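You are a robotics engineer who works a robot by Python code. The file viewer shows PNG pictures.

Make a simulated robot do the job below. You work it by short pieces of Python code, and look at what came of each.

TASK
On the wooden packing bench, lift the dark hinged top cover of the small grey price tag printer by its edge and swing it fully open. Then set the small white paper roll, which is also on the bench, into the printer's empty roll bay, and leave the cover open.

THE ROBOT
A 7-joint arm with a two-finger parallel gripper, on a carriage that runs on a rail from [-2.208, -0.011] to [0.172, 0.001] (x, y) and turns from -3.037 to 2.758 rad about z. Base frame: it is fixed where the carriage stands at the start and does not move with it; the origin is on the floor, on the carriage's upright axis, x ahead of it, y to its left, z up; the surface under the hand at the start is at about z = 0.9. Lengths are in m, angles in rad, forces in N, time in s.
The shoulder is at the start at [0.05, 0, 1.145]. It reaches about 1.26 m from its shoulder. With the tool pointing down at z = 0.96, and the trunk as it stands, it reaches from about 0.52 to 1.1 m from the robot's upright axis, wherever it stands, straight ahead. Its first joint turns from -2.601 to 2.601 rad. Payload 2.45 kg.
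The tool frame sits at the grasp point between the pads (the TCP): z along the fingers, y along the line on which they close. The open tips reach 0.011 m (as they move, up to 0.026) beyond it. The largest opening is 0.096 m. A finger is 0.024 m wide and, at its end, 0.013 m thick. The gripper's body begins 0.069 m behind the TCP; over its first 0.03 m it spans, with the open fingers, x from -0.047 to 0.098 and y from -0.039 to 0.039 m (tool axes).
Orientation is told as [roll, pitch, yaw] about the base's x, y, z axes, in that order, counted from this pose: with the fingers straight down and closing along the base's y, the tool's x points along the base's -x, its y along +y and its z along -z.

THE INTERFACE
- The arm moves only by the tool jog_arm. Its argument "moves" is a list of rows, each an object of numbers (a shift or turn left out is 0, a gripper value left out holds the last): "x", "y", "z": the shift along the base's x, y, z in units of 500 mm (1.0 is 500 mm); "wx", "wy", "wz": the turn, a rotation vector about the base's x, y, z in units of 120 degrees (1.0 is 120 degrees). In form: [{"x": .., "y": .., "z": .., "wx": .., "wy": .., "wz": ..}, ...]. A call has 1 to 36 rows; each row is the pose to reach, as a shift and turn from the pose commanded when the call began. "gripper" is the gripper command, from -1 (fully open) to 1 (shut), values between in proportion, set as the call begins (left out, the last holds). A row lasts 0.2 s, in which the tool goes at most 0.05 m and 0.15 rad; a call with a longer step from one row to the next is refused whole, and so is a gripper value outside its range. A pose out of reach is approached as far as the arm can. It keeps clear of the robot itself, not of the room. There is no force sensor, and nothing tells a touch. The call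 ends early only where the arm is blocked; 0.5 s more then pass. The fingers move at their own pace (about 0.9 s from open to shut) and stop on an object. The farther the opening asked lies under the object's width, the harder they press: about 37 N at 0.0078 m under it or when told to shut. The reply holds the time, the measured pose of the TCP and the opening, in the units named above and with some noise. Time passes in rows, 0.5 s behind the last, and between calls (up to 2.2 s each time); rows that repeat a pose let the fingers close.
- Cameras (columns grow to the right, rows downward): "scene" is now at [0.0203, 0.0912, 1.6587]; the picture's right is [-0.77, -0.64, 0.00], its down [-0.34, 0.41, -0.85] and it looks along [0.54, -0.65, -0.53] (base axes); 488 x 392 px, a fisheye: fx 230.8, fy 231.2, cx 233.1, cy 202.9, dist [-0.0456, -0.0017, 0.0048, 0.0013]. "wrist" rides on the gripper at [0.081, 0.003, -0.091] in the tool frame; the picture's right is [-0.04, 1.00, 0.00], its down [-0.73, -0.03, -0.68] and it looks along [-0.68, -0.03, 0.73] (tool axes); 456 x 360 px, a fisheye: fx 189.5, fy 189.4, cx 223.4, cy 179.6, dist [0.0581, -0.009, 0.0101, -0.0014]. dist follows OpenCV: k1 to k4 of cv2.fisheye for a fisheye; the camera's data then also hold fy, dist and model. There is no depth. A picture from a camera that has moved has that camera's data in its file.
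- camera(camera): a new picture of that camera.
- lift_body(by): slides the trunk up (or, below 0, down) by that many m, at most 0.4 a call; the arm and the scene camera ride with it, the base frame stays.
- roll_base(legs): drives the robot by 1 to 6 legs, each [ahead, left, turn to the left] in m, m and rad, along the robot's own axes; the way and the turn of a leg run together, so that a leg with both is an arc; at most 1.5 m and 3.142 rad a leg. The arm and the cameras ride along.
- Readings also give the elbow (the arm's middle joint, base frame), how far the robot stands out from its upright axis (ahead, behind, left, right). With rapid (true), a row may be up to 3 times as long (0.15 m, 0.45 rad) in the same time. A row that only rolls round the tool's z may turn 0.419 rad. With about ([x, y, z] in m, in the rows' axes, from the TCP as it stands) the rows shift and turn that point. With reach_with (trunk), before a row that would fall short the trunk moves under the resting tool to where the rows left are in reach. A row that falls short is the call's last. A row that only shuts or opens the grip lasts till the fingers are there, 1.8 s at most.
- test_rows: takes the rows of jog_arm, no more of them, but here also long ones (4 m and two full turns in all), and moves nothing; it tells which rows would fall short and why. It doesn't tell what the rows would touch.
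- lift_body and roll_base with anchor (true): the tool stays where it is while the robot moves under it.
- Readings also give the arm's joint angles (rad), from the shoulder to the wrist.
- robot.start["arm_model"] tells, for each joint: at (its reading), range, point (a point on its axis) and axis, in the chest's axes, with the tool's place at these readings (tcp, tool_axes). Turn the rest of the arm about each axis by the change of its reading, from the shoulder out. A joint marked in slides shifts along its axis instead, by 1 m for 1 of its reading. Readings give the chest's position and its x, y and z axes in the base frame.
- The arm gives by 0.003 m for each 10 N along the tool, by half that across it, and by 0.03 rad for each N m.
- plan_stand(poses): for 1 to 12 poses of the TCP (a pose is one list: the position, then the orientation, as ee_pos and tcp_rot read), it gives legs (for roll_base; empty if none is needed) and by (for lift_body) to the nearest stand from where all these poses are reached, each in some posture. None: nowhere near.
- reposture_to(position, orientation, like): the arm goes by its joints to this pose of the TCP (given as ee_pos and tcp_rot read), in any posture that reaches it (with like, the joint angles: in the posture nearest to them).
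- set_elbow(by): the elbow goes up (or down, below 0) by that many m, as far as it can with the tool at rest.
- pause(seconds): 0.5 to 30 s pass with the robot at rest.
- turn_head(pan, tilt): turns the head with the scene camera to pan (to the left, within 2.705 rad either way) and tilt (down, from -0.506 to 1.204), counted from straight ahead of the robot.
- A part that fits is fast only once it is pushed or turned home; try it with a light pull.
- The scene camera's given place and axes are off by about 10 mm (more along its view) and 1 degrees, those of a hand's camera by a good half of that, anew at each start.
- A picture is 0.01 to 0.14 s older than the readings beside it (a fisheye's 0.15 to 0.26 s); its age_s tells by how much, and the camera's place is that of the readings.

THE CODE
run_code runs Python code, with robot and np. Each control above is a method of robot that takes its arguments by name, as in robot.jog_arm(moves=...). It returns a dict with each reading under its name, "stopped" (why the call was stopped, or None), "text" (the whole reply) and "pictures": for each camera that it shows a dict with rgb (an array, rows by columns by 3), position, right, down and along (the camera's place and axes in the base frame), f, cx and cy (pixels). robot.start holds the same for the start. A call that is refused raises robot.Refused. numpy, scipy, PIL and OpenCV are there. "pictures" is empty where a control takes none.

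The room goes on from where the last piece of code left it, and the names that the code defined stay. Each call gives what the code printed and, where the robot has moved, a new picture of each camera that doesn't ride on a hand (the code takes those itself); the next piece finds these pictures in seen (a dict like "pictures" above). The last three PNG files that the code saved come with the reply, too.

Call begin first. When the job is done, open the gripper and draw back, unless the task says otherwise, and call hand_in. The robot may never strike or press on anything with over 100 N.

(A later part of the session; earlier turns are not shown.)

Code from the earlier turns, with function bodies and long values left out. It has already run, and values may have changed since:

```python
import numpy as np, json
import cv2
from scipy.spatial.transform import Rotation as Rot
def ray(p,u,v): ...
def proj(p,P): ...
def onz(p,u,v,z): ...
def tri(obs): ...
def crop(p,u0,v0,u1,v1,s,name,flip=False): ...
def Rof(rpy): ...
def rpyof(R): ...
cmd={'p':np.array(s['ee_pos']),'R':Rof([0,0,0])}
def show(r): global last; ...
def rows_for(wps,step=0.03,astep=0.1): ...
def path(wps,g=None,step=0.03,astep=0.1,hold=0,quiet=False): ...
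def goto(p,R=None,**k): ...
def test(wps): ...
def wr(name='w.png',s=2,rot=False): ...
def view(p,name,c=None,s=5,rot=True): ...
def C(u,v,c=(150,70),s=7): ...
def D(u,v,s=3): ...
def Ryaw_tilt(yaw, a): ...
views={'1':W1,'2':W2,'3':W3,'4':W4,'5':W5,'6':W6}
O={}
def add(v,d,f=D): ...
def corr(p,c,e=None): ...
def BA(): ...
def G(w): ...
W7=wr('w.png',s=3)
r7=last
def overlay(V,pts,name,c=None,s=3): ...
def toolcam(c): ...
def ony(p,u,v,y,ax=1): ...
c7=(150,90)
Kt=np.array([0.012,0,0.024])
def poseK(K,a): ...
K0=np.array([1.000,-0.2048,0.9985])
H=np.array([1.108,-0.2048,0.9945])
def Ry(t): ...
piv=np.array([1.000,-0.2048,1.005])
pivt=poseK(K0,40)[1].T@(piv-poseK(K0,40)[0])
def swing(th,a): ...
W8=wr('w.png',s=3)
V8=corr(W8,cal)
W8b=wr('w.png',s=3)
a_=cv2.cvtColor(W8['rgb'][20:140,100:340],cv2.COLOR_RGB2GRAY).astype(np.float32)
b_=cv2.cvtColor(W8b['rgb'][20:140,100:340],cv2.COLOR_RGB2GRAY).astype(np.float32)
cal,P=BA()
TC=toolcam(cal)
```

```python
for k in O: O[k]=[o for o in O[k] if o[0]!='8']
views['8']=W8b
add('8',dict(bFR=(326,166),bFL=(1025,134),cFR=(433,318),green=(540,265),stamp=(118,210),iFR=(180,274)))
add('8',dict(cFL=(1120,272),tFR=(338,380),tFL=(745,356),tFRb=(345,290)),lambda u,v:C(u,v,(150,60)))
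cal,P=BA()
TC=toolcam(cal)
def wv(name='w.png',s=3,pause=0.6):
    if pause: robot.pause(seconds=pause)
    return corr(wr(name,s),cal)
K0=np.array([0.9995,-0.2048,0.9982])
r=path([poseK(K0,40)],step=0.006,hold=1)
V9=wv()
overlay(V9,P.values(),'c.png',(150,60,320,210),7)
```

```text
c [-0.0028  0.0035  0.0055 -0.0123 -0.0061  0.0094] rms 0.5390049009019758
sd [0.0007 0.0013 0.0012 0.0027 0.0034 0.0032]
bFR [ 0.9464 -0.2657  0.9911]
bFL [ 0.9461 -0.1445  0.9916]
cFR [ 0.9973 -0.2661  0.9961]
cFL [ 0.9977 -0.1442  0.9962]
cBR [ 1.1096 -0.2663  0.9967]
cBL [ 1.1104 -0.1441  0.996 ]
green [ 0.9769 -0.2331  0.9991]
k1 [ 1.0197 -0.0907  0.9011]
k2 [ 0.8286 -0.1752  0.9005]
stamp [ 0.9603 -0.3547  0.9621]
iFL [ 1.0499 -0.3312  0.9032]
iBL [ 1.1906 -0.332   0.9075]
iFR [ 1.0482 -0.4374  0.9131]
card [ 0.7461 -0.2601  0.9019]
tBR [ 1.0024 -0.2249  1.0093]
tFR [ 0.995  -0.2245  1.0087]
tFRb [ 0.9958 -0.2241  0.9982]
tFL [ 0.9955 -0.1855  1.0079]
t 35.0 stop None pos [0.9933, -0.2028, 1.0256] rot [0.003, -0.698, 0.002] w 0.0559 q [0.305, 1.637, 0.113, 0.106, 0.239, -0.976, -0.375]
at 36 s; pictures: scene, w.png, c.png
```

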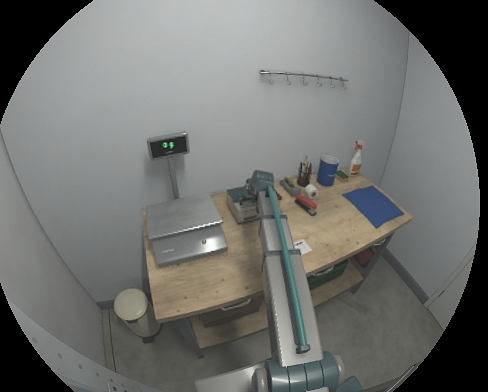

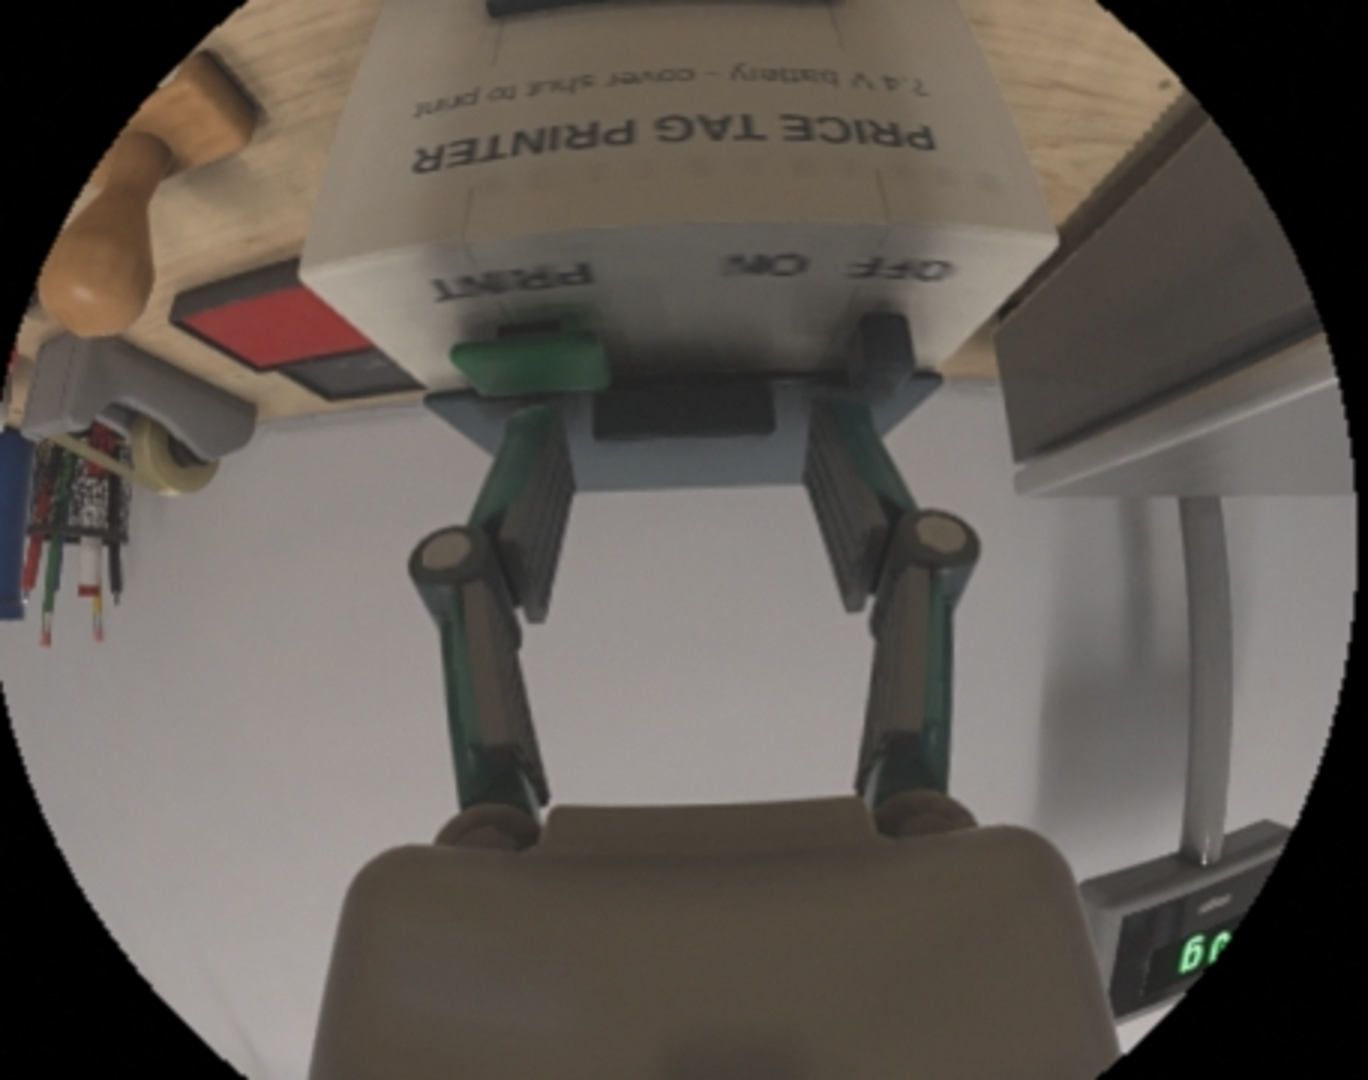

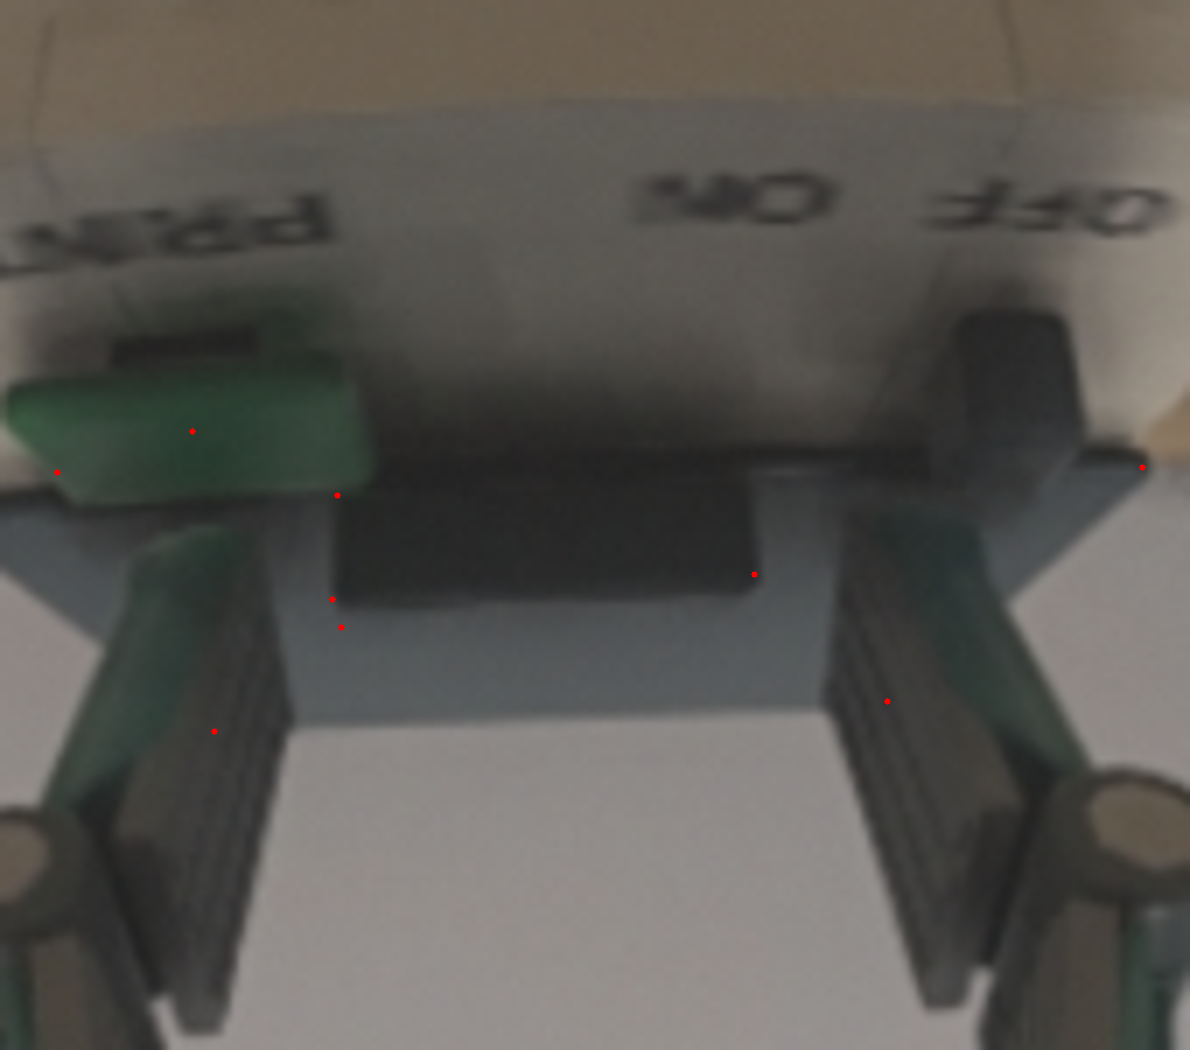

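```python
r=path([poseK(K0+[0,-0.0005,-0.0004],40)],g=G(0.0345),hold=4)
V10=wv()
overlay(V10,P.values(),'c.png',(150,60,320,210),7)
```

```text
t 37.2 stop None pos [0.9943, -0.2045, 1.0235] rot [0.0, -0.7, 0.001] w 0.0401 q [0.307, 1.637, 0.113, 0.106, 0.241, -0.974, -0.377]
at 38 s; pictures: scene, w.png, c.png
```

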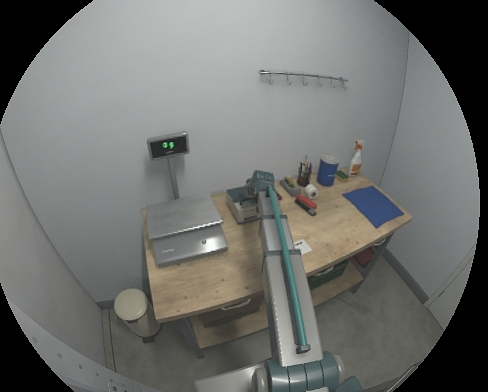

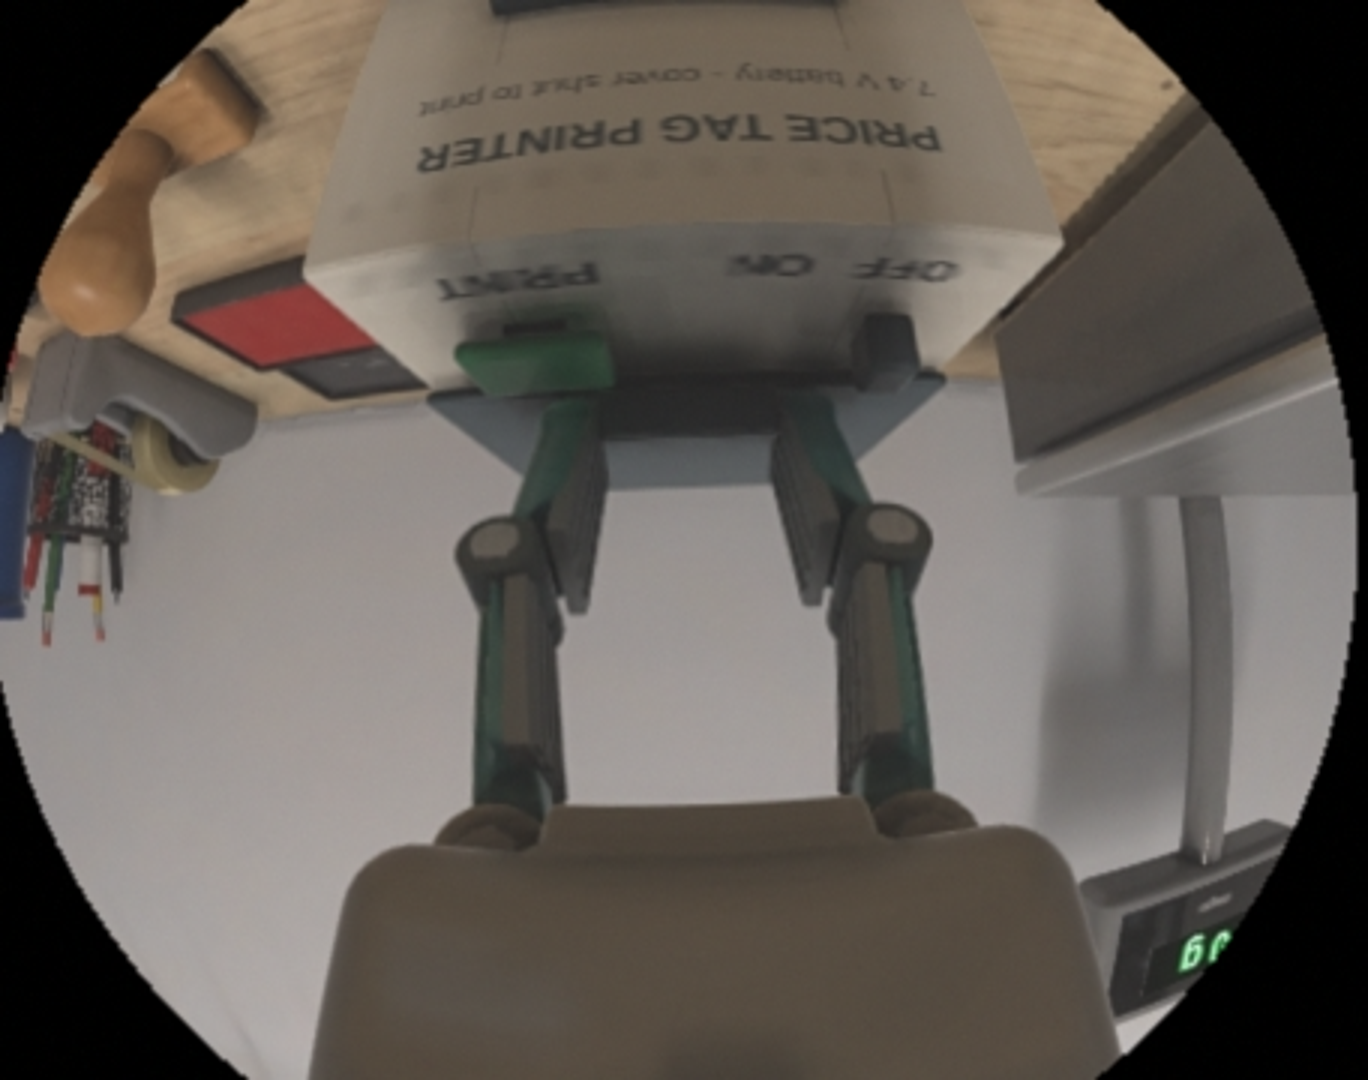

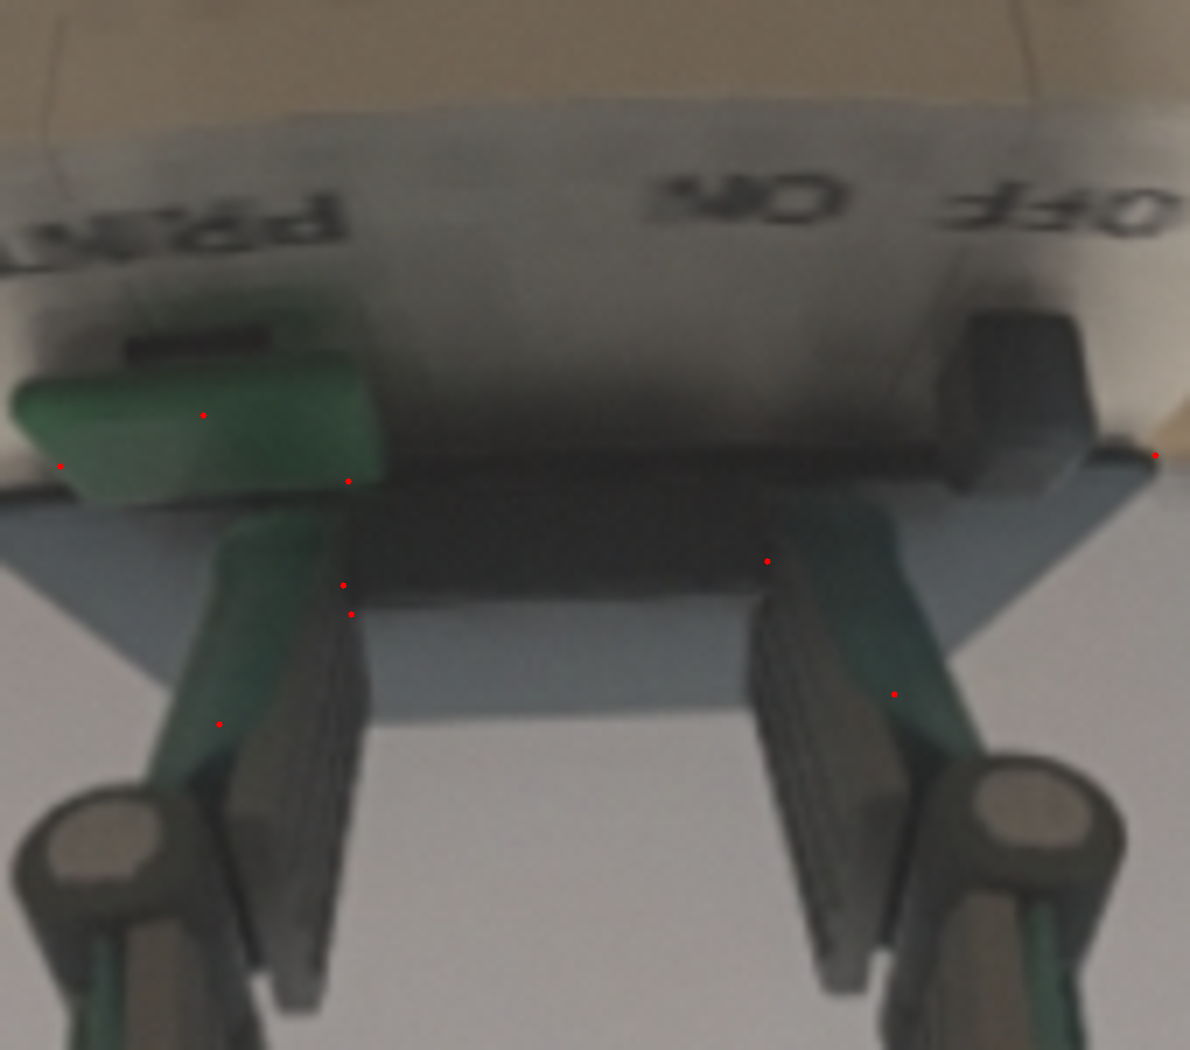

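```python
H=np.array([1.108,-0.2053,0.9935]);piv=np.array([0.9995,-0.2053,1.0045])
pivt=cmd['R'].T@(piv-cmd['p']);print(pivt)
r=path([swing(t,40-t) for t in np.arange(2,21,2)])
V11=wv()
overlay(V11,[P[k] for k in('bFR','bFL','green','k1','stamp')]+[H+Ry(20)@(P[k]-H) for k in('cFR','cFL','cBR','cBL','tFR','tFL','tFRb')],'w.png')
```

```text
[0.0077 0.     0.0189]
t 40.2 stop None pos [1.0096, -0.2051, 1.0628] rot [0.001, -0.349, 0.002] w 0.0401 q [0.274, 1.73, 0.157, 0.15, 0.094, -1.393, -0.278]
at 41 s; pictures: scene, w.png
```

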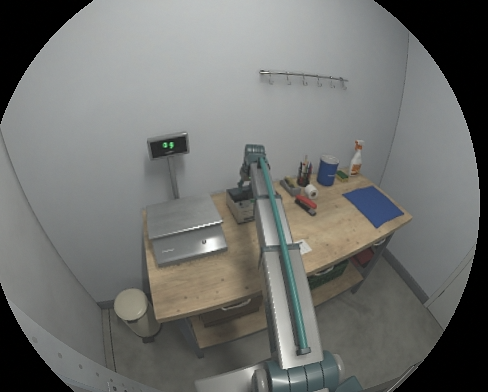

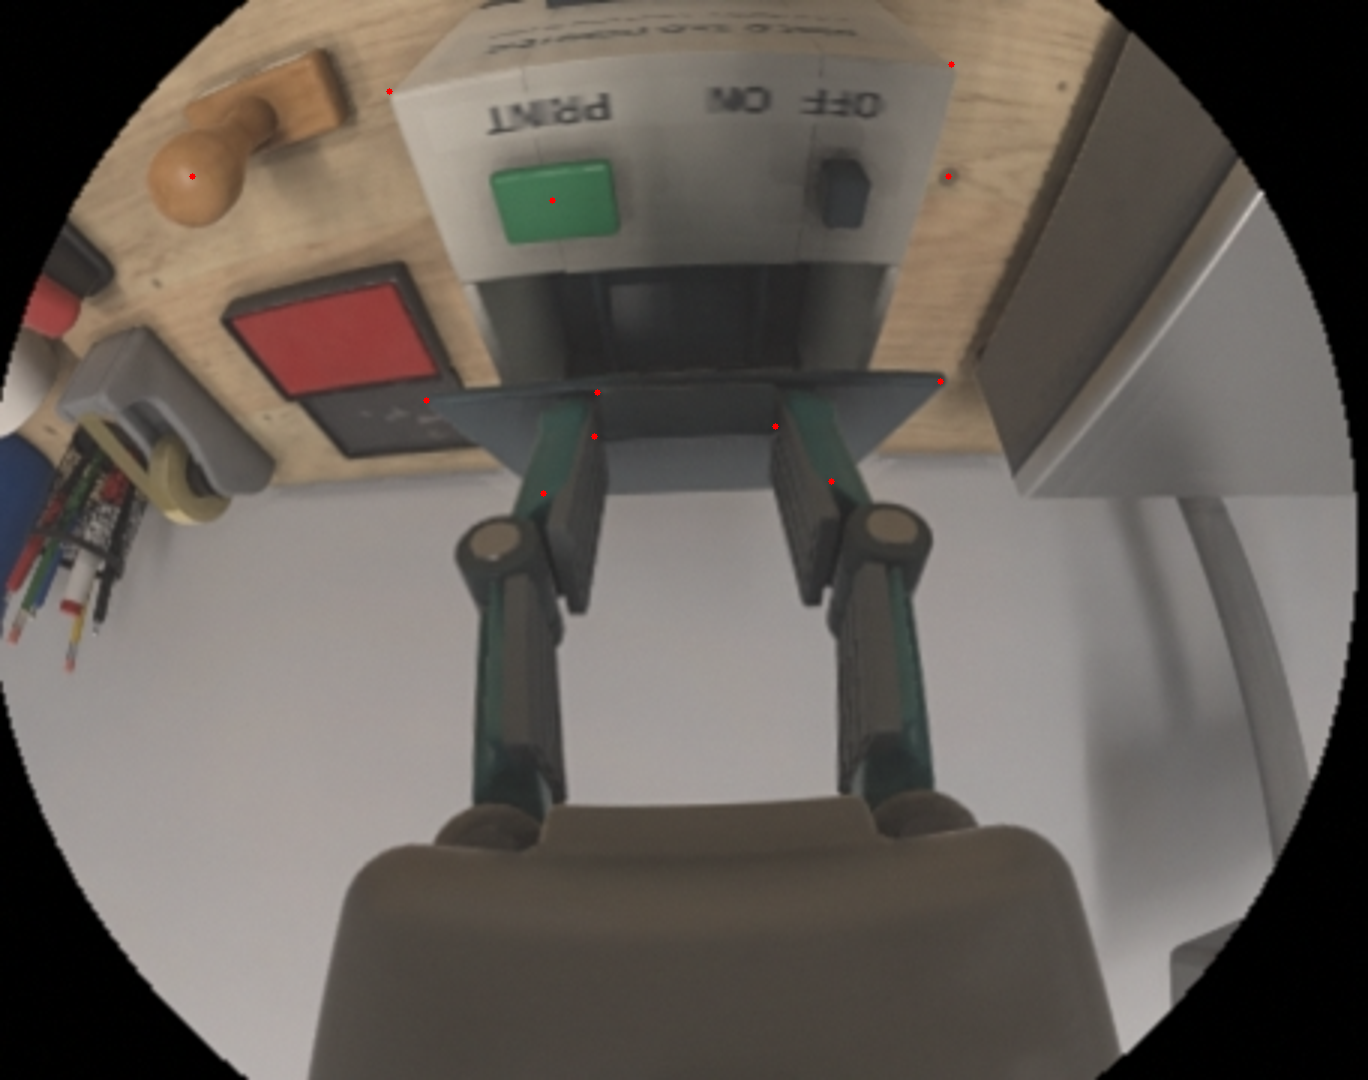

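```python
def ov(V,t):
    overlay(V,[P[k] for k in('bFR','bFL','green','k1','stamp')]+[H+Ry(t)@(P[k]-H) for k in('cFR','cFL','cBR','cBL','tFR','tFL','tFRb')],'w.png')
r=path([swing(t,40-t) for t in np.arange(22,51,2)])
V12=wv();ov(V12,50)
```

```text
t 44.3 stop None pos [1.0557, -0.2046, 1.1048] rot [-0.001, 0.18, 0.001] w 0.0401 q [0.225, 1.758, 0.237, 0.23, -0.045, -1.932, -0.241]
at 45 s; pictures: scene, w.png
```

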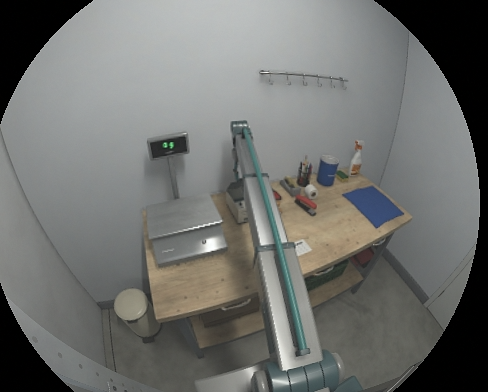

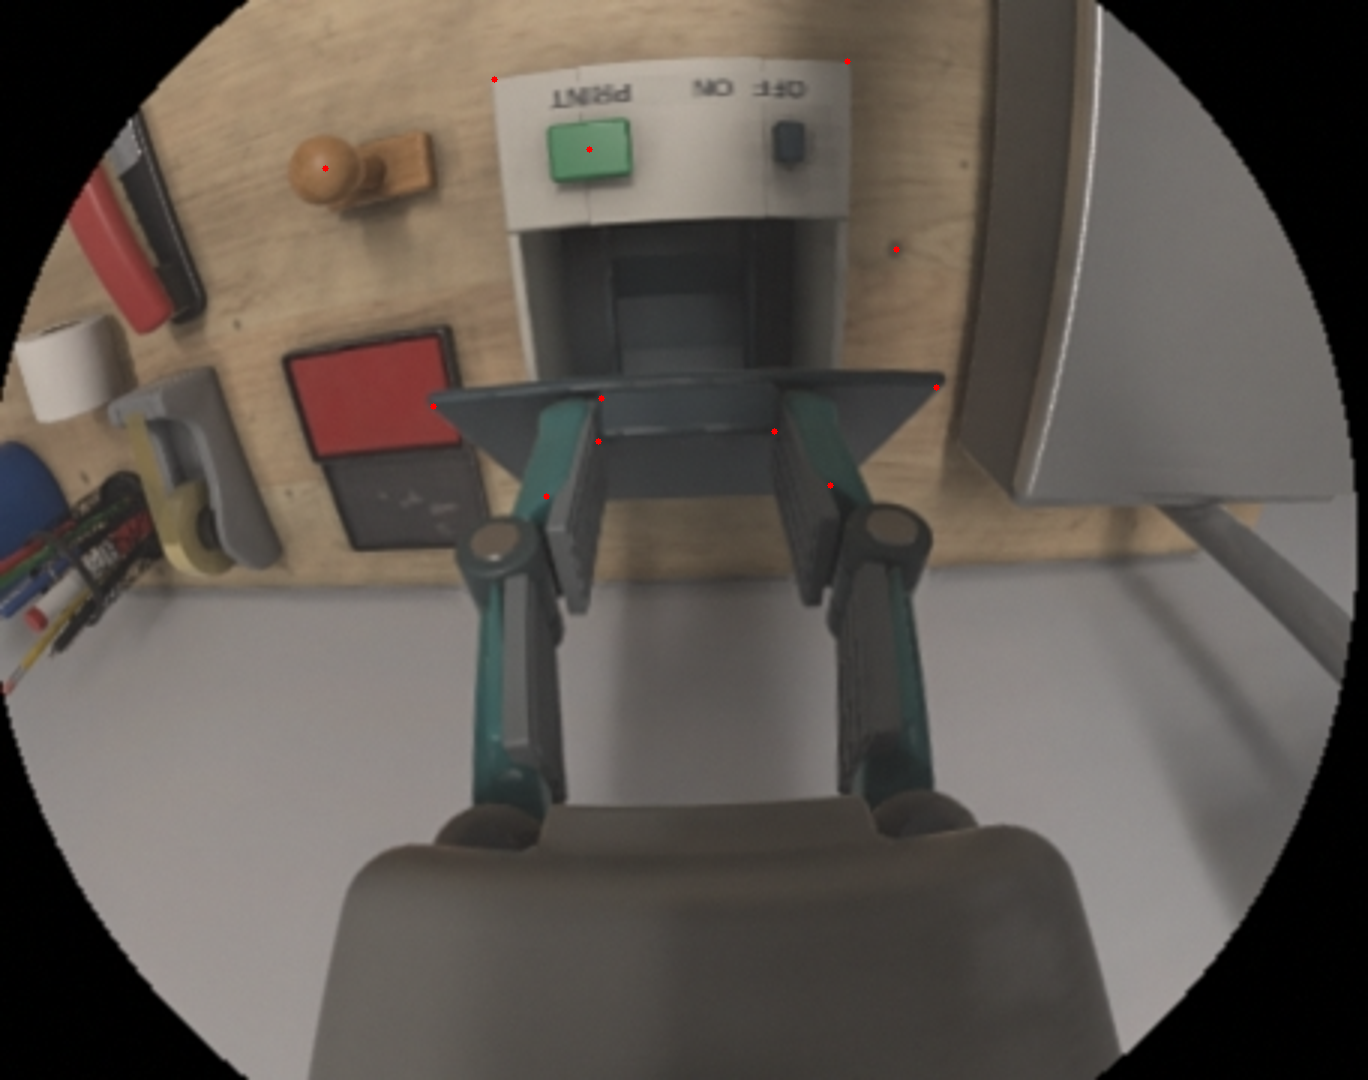

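```python
r=path([swing(t,-10) for t in np.arange(52,75,2)]+[swing(75,-10)])
V13=wv();ov(V13,75)
```

```text
t 48.0 stop None pos [1.0999, -0.2053, 1.1249] rot [-0.002, 0.186, 0.002] w 0.0401 q [0.215, 1.768, 0.26, 0.253, -0.044, -1.951, -0.23]
at 49 s; pictures: scene, w.png
```

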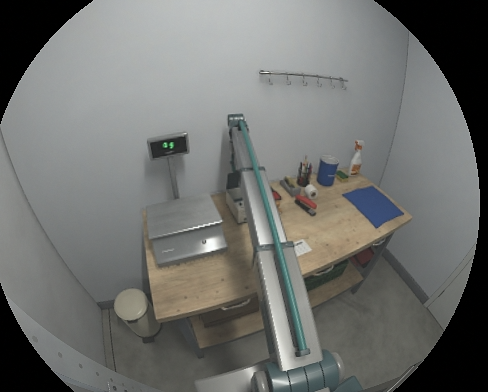

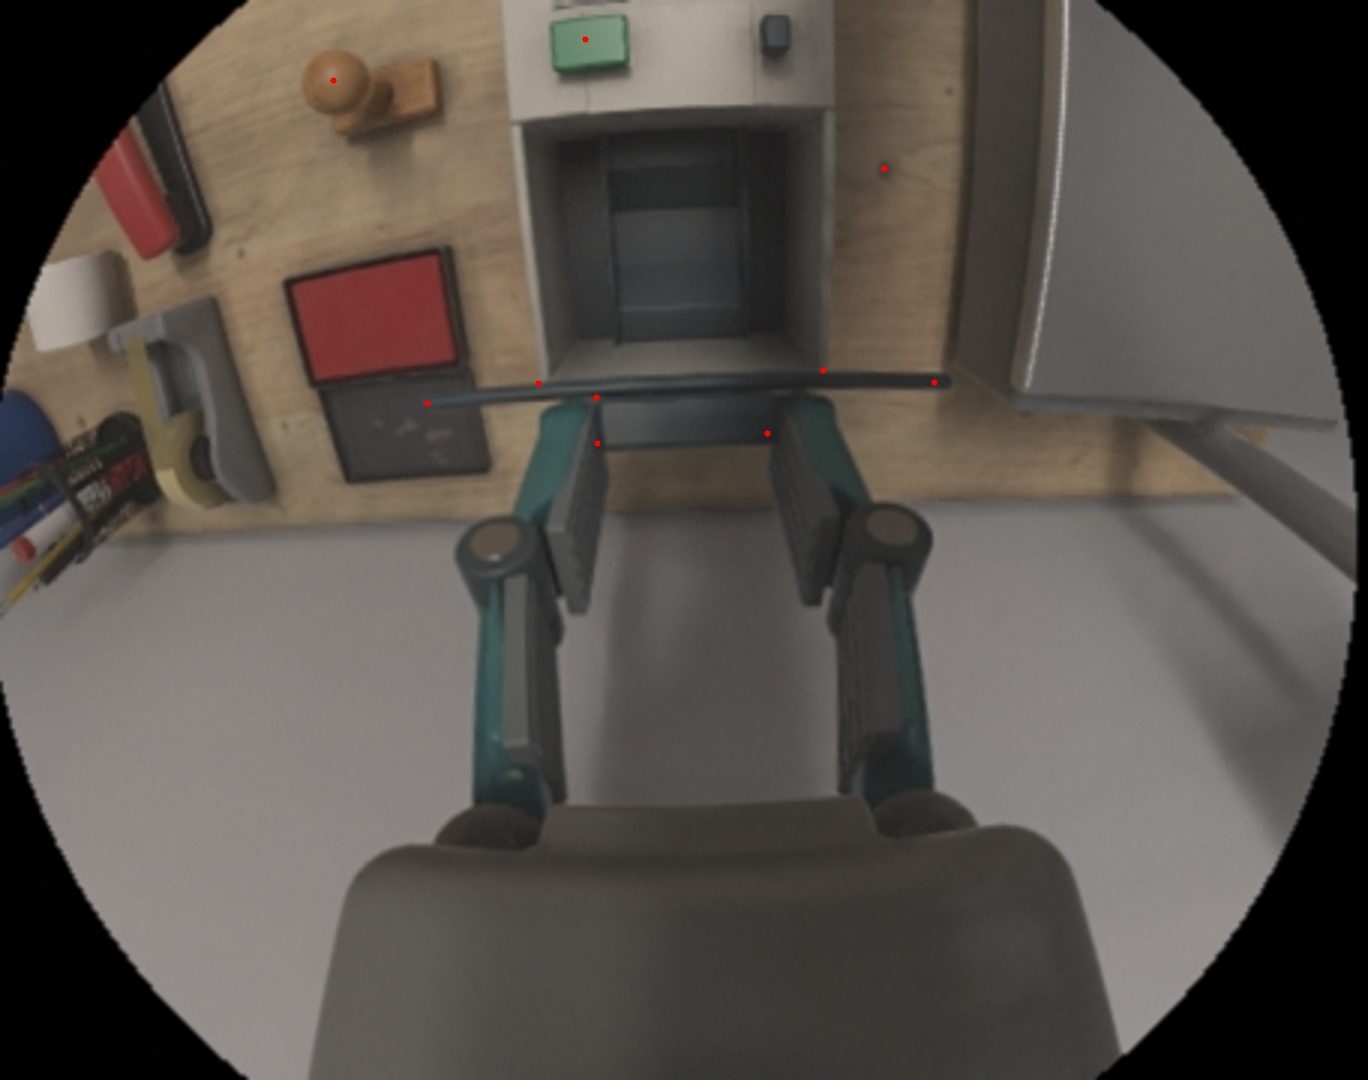

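```python
r=path([swing(t,-10+(t-75)*5/19) for t in np.linspace(75,94,11)[1:]])
V14=wv();ov(V14,94)
crop(robot.camera(camera='scene')['pictures']['scene'],190,90,300,240,7,'s.png')
```

```text
t 51.2 stop None pos [1.1362, -0.2047, 1.1278] rot [0.003, 0.094, 0.002] w 0.0401 q [0.211, 1.77, 0.269, 0.262, -0.019, -1.864, -0.22]
at 52 s; pictures: scene, w.png, s.png
```

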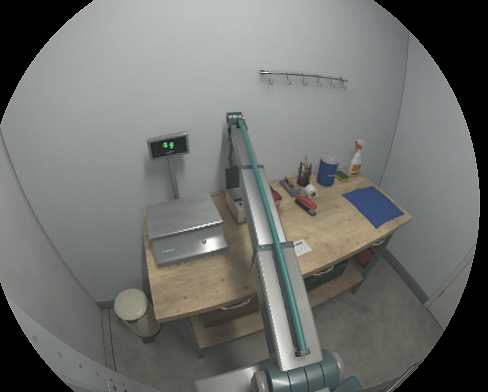

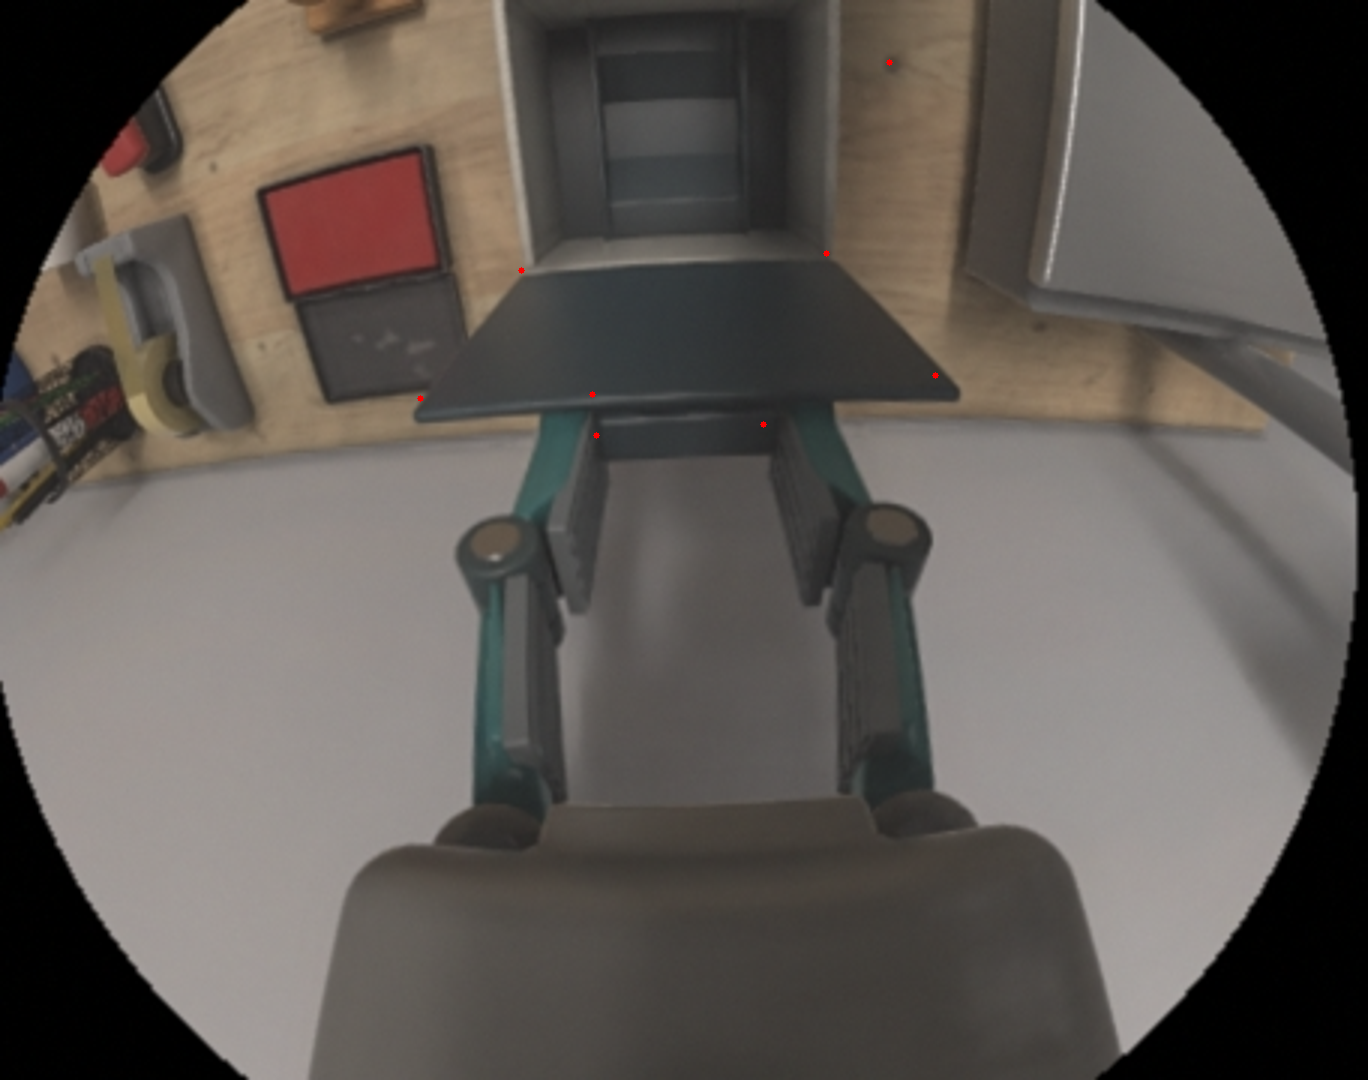

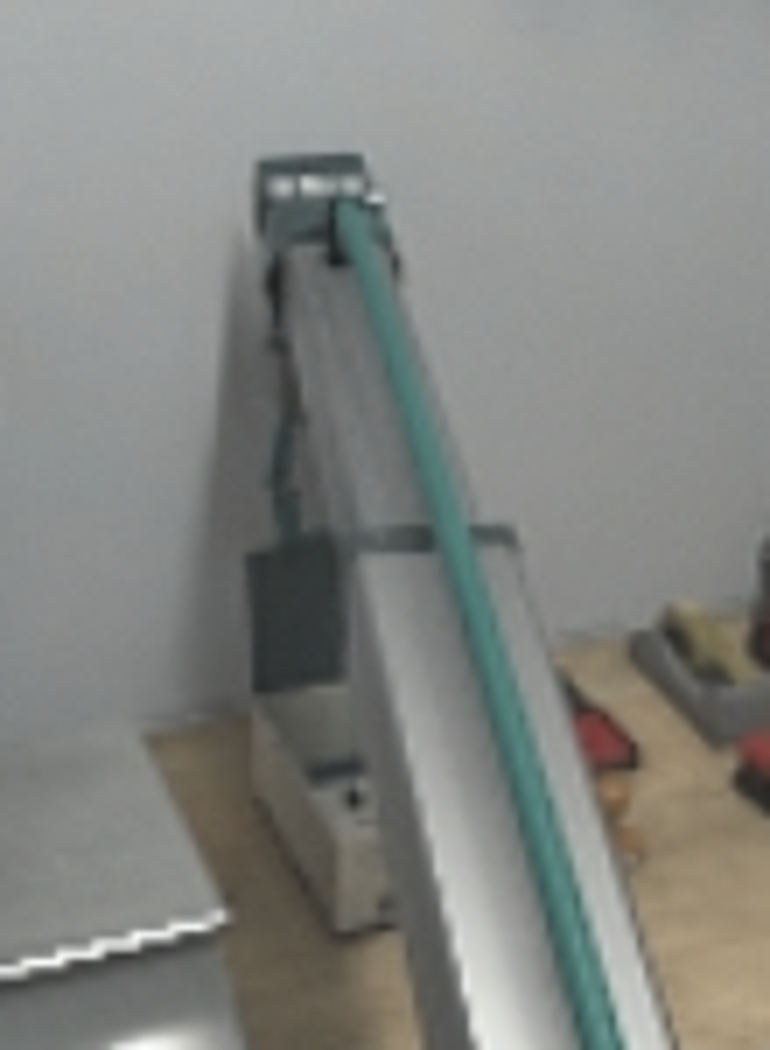

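```python
def swing2(t,a):
    p,R=swing(t,a);return p+np.array([0,0,0.0005])*(t-94)/6,R
r=path([swing2(t,-5+(t-94)*2/6) for t in np.linspace(94,100,6)[1:]])
V15=wv();ov(V15,100)
for V,pts in ((V14,[(414,415),(960,395)]),):
    print([ony(V,*D(*pts[0]),-0.2662),ony(V,*D(*pts[1]),-0.1442)])
```

```text
t 53.3 stop None pos [1.147, -0.2045, 1.1244] rot [0.001, 0.059, 0.002] w 0.0401 q [0.211, 1.768, 0.271, 0.264, -0.012, -1.827, -0.216]
[array([ 1.1203, -0.2662,  1.1088]), array([ 1.1174, -0.1442,  1.117 ])]
at 54 s; pictures: scene, w.png
```

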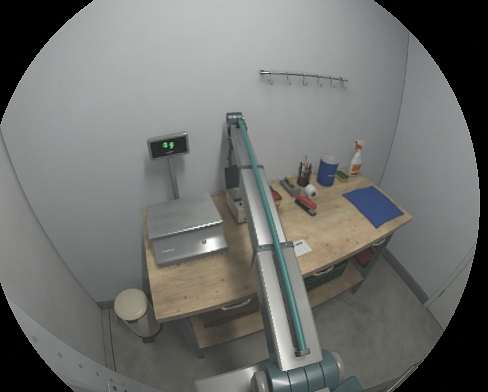

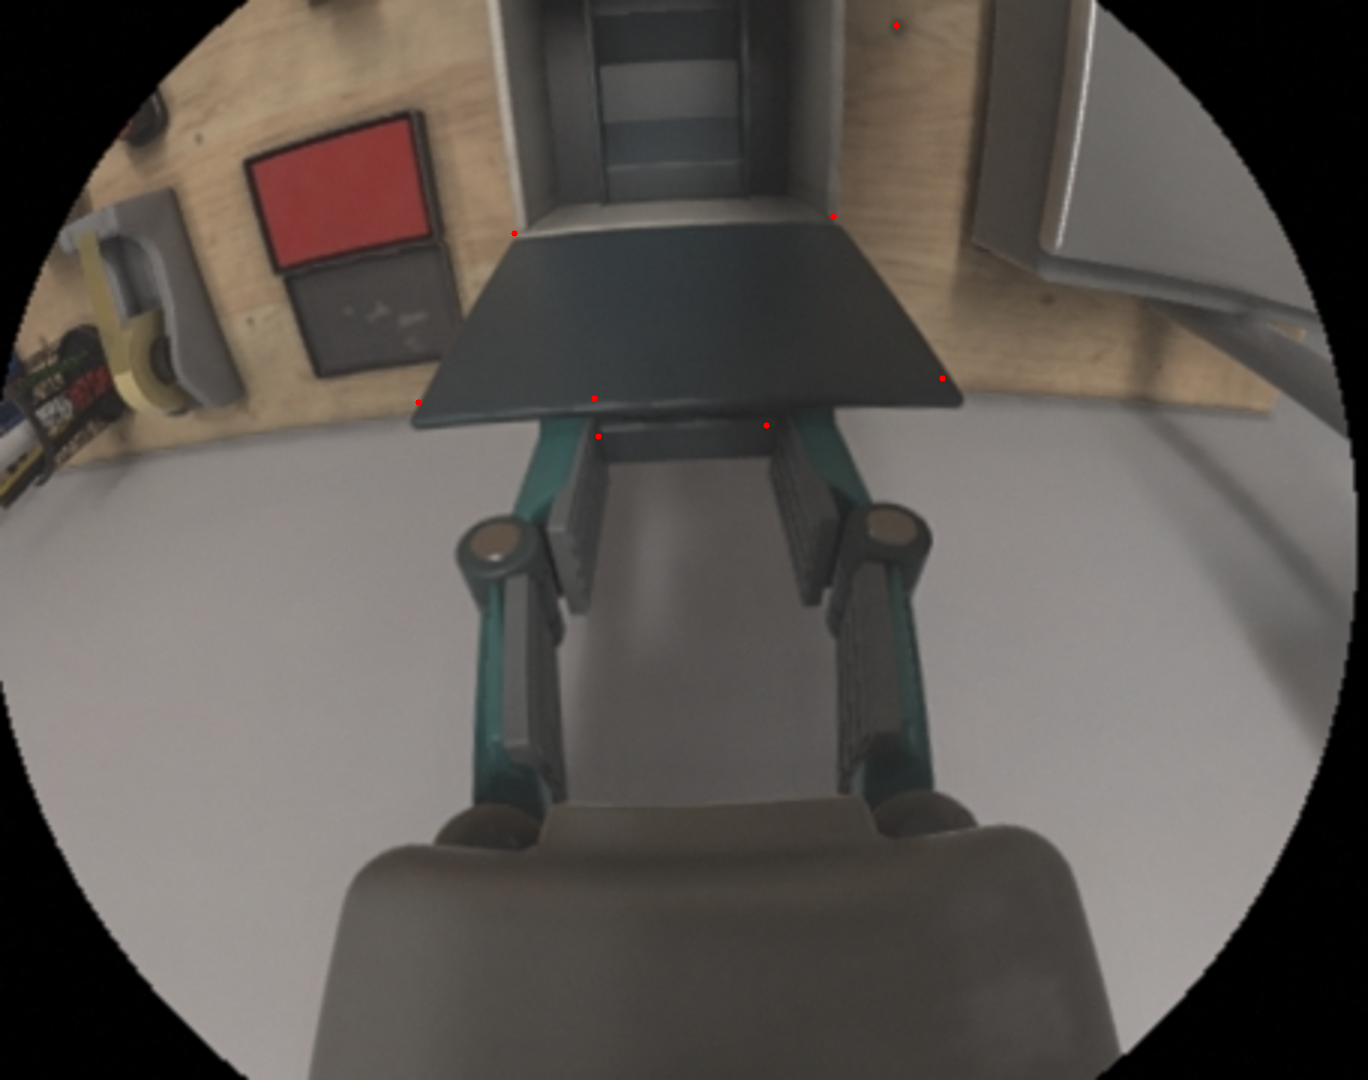

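```python
r=goto(cmd['p'],g=G(0.056),hold=3)
V16=wv('w1.png',s=2)
r=goto(cmd['p']+[0.002,0,0.03],Ryaw_tilt(0,0),step=0.004)
V17=wv(pause=1.5);ov(V17,100)
```

```text
t 55.0 stop None pos [1.148, -0.2045, 1.1166] rot [0.0, 0.051, 0.002] w 0.0567 q [0.211, 1.763, 0.269, 0.262, -0.012, -1.812, -0.218]
t 57.7 stop None pos [1.1491, -0.2042, 1.1476] rot [0.0, 0.002, 0.002] w 0.0567 q [0.213, 1.794, 0.267, 0.26, -0.002, -1.796, -0.216]
at 59 s; pictures: scene, w1.png, w.png
```

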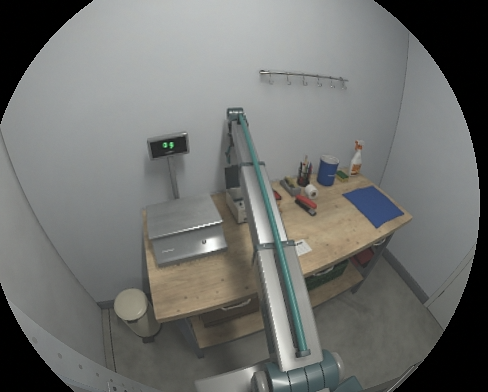

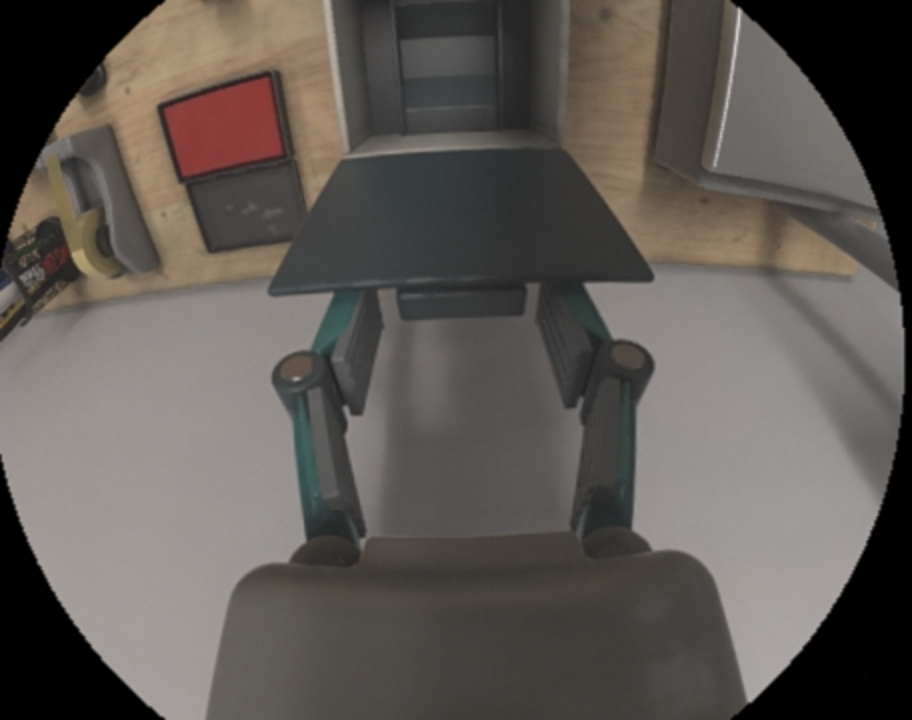

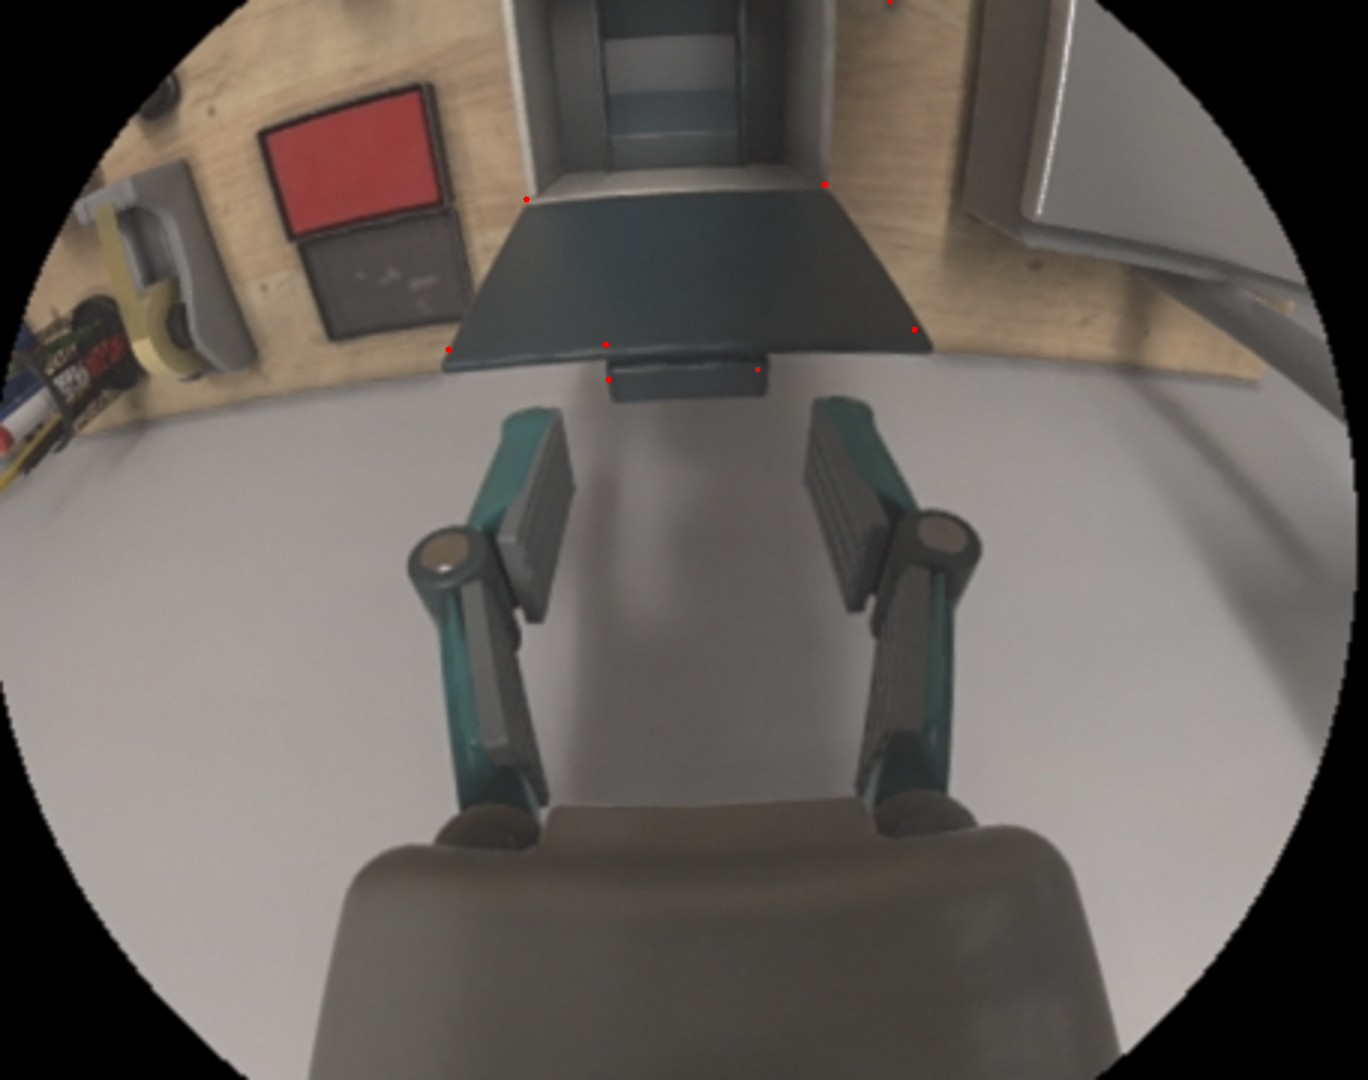

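```python
r=path([([1.149,-0.205,1.165],None),([1.05,-0.205,1.165],None)])
V18=wv('w1.png')
r=goto([1.06,-0.33,1.165],Ryaw_tilt(np.pi/2,0))
V19=wv('w2.png')
```

```text
t 60.7 stop None pos [1.0509, -0.2036, 1.1634] rot [0.0, 0.0, 0.002] w 0.0567 q [0.236, 1.836, 0.222, 0.215, 0.0, -1.836, -0.241]
t 64.9 stop None pos [1.062, -0.3285, 1.1658] rot [0.0, -0.003, 1.571] w 0.0567 q [0.368, 1.824, 0.246, 0.239, 0.002, -1.826, -1.939]
at 66 s; pictures: scene, w1.png, w2.png
```

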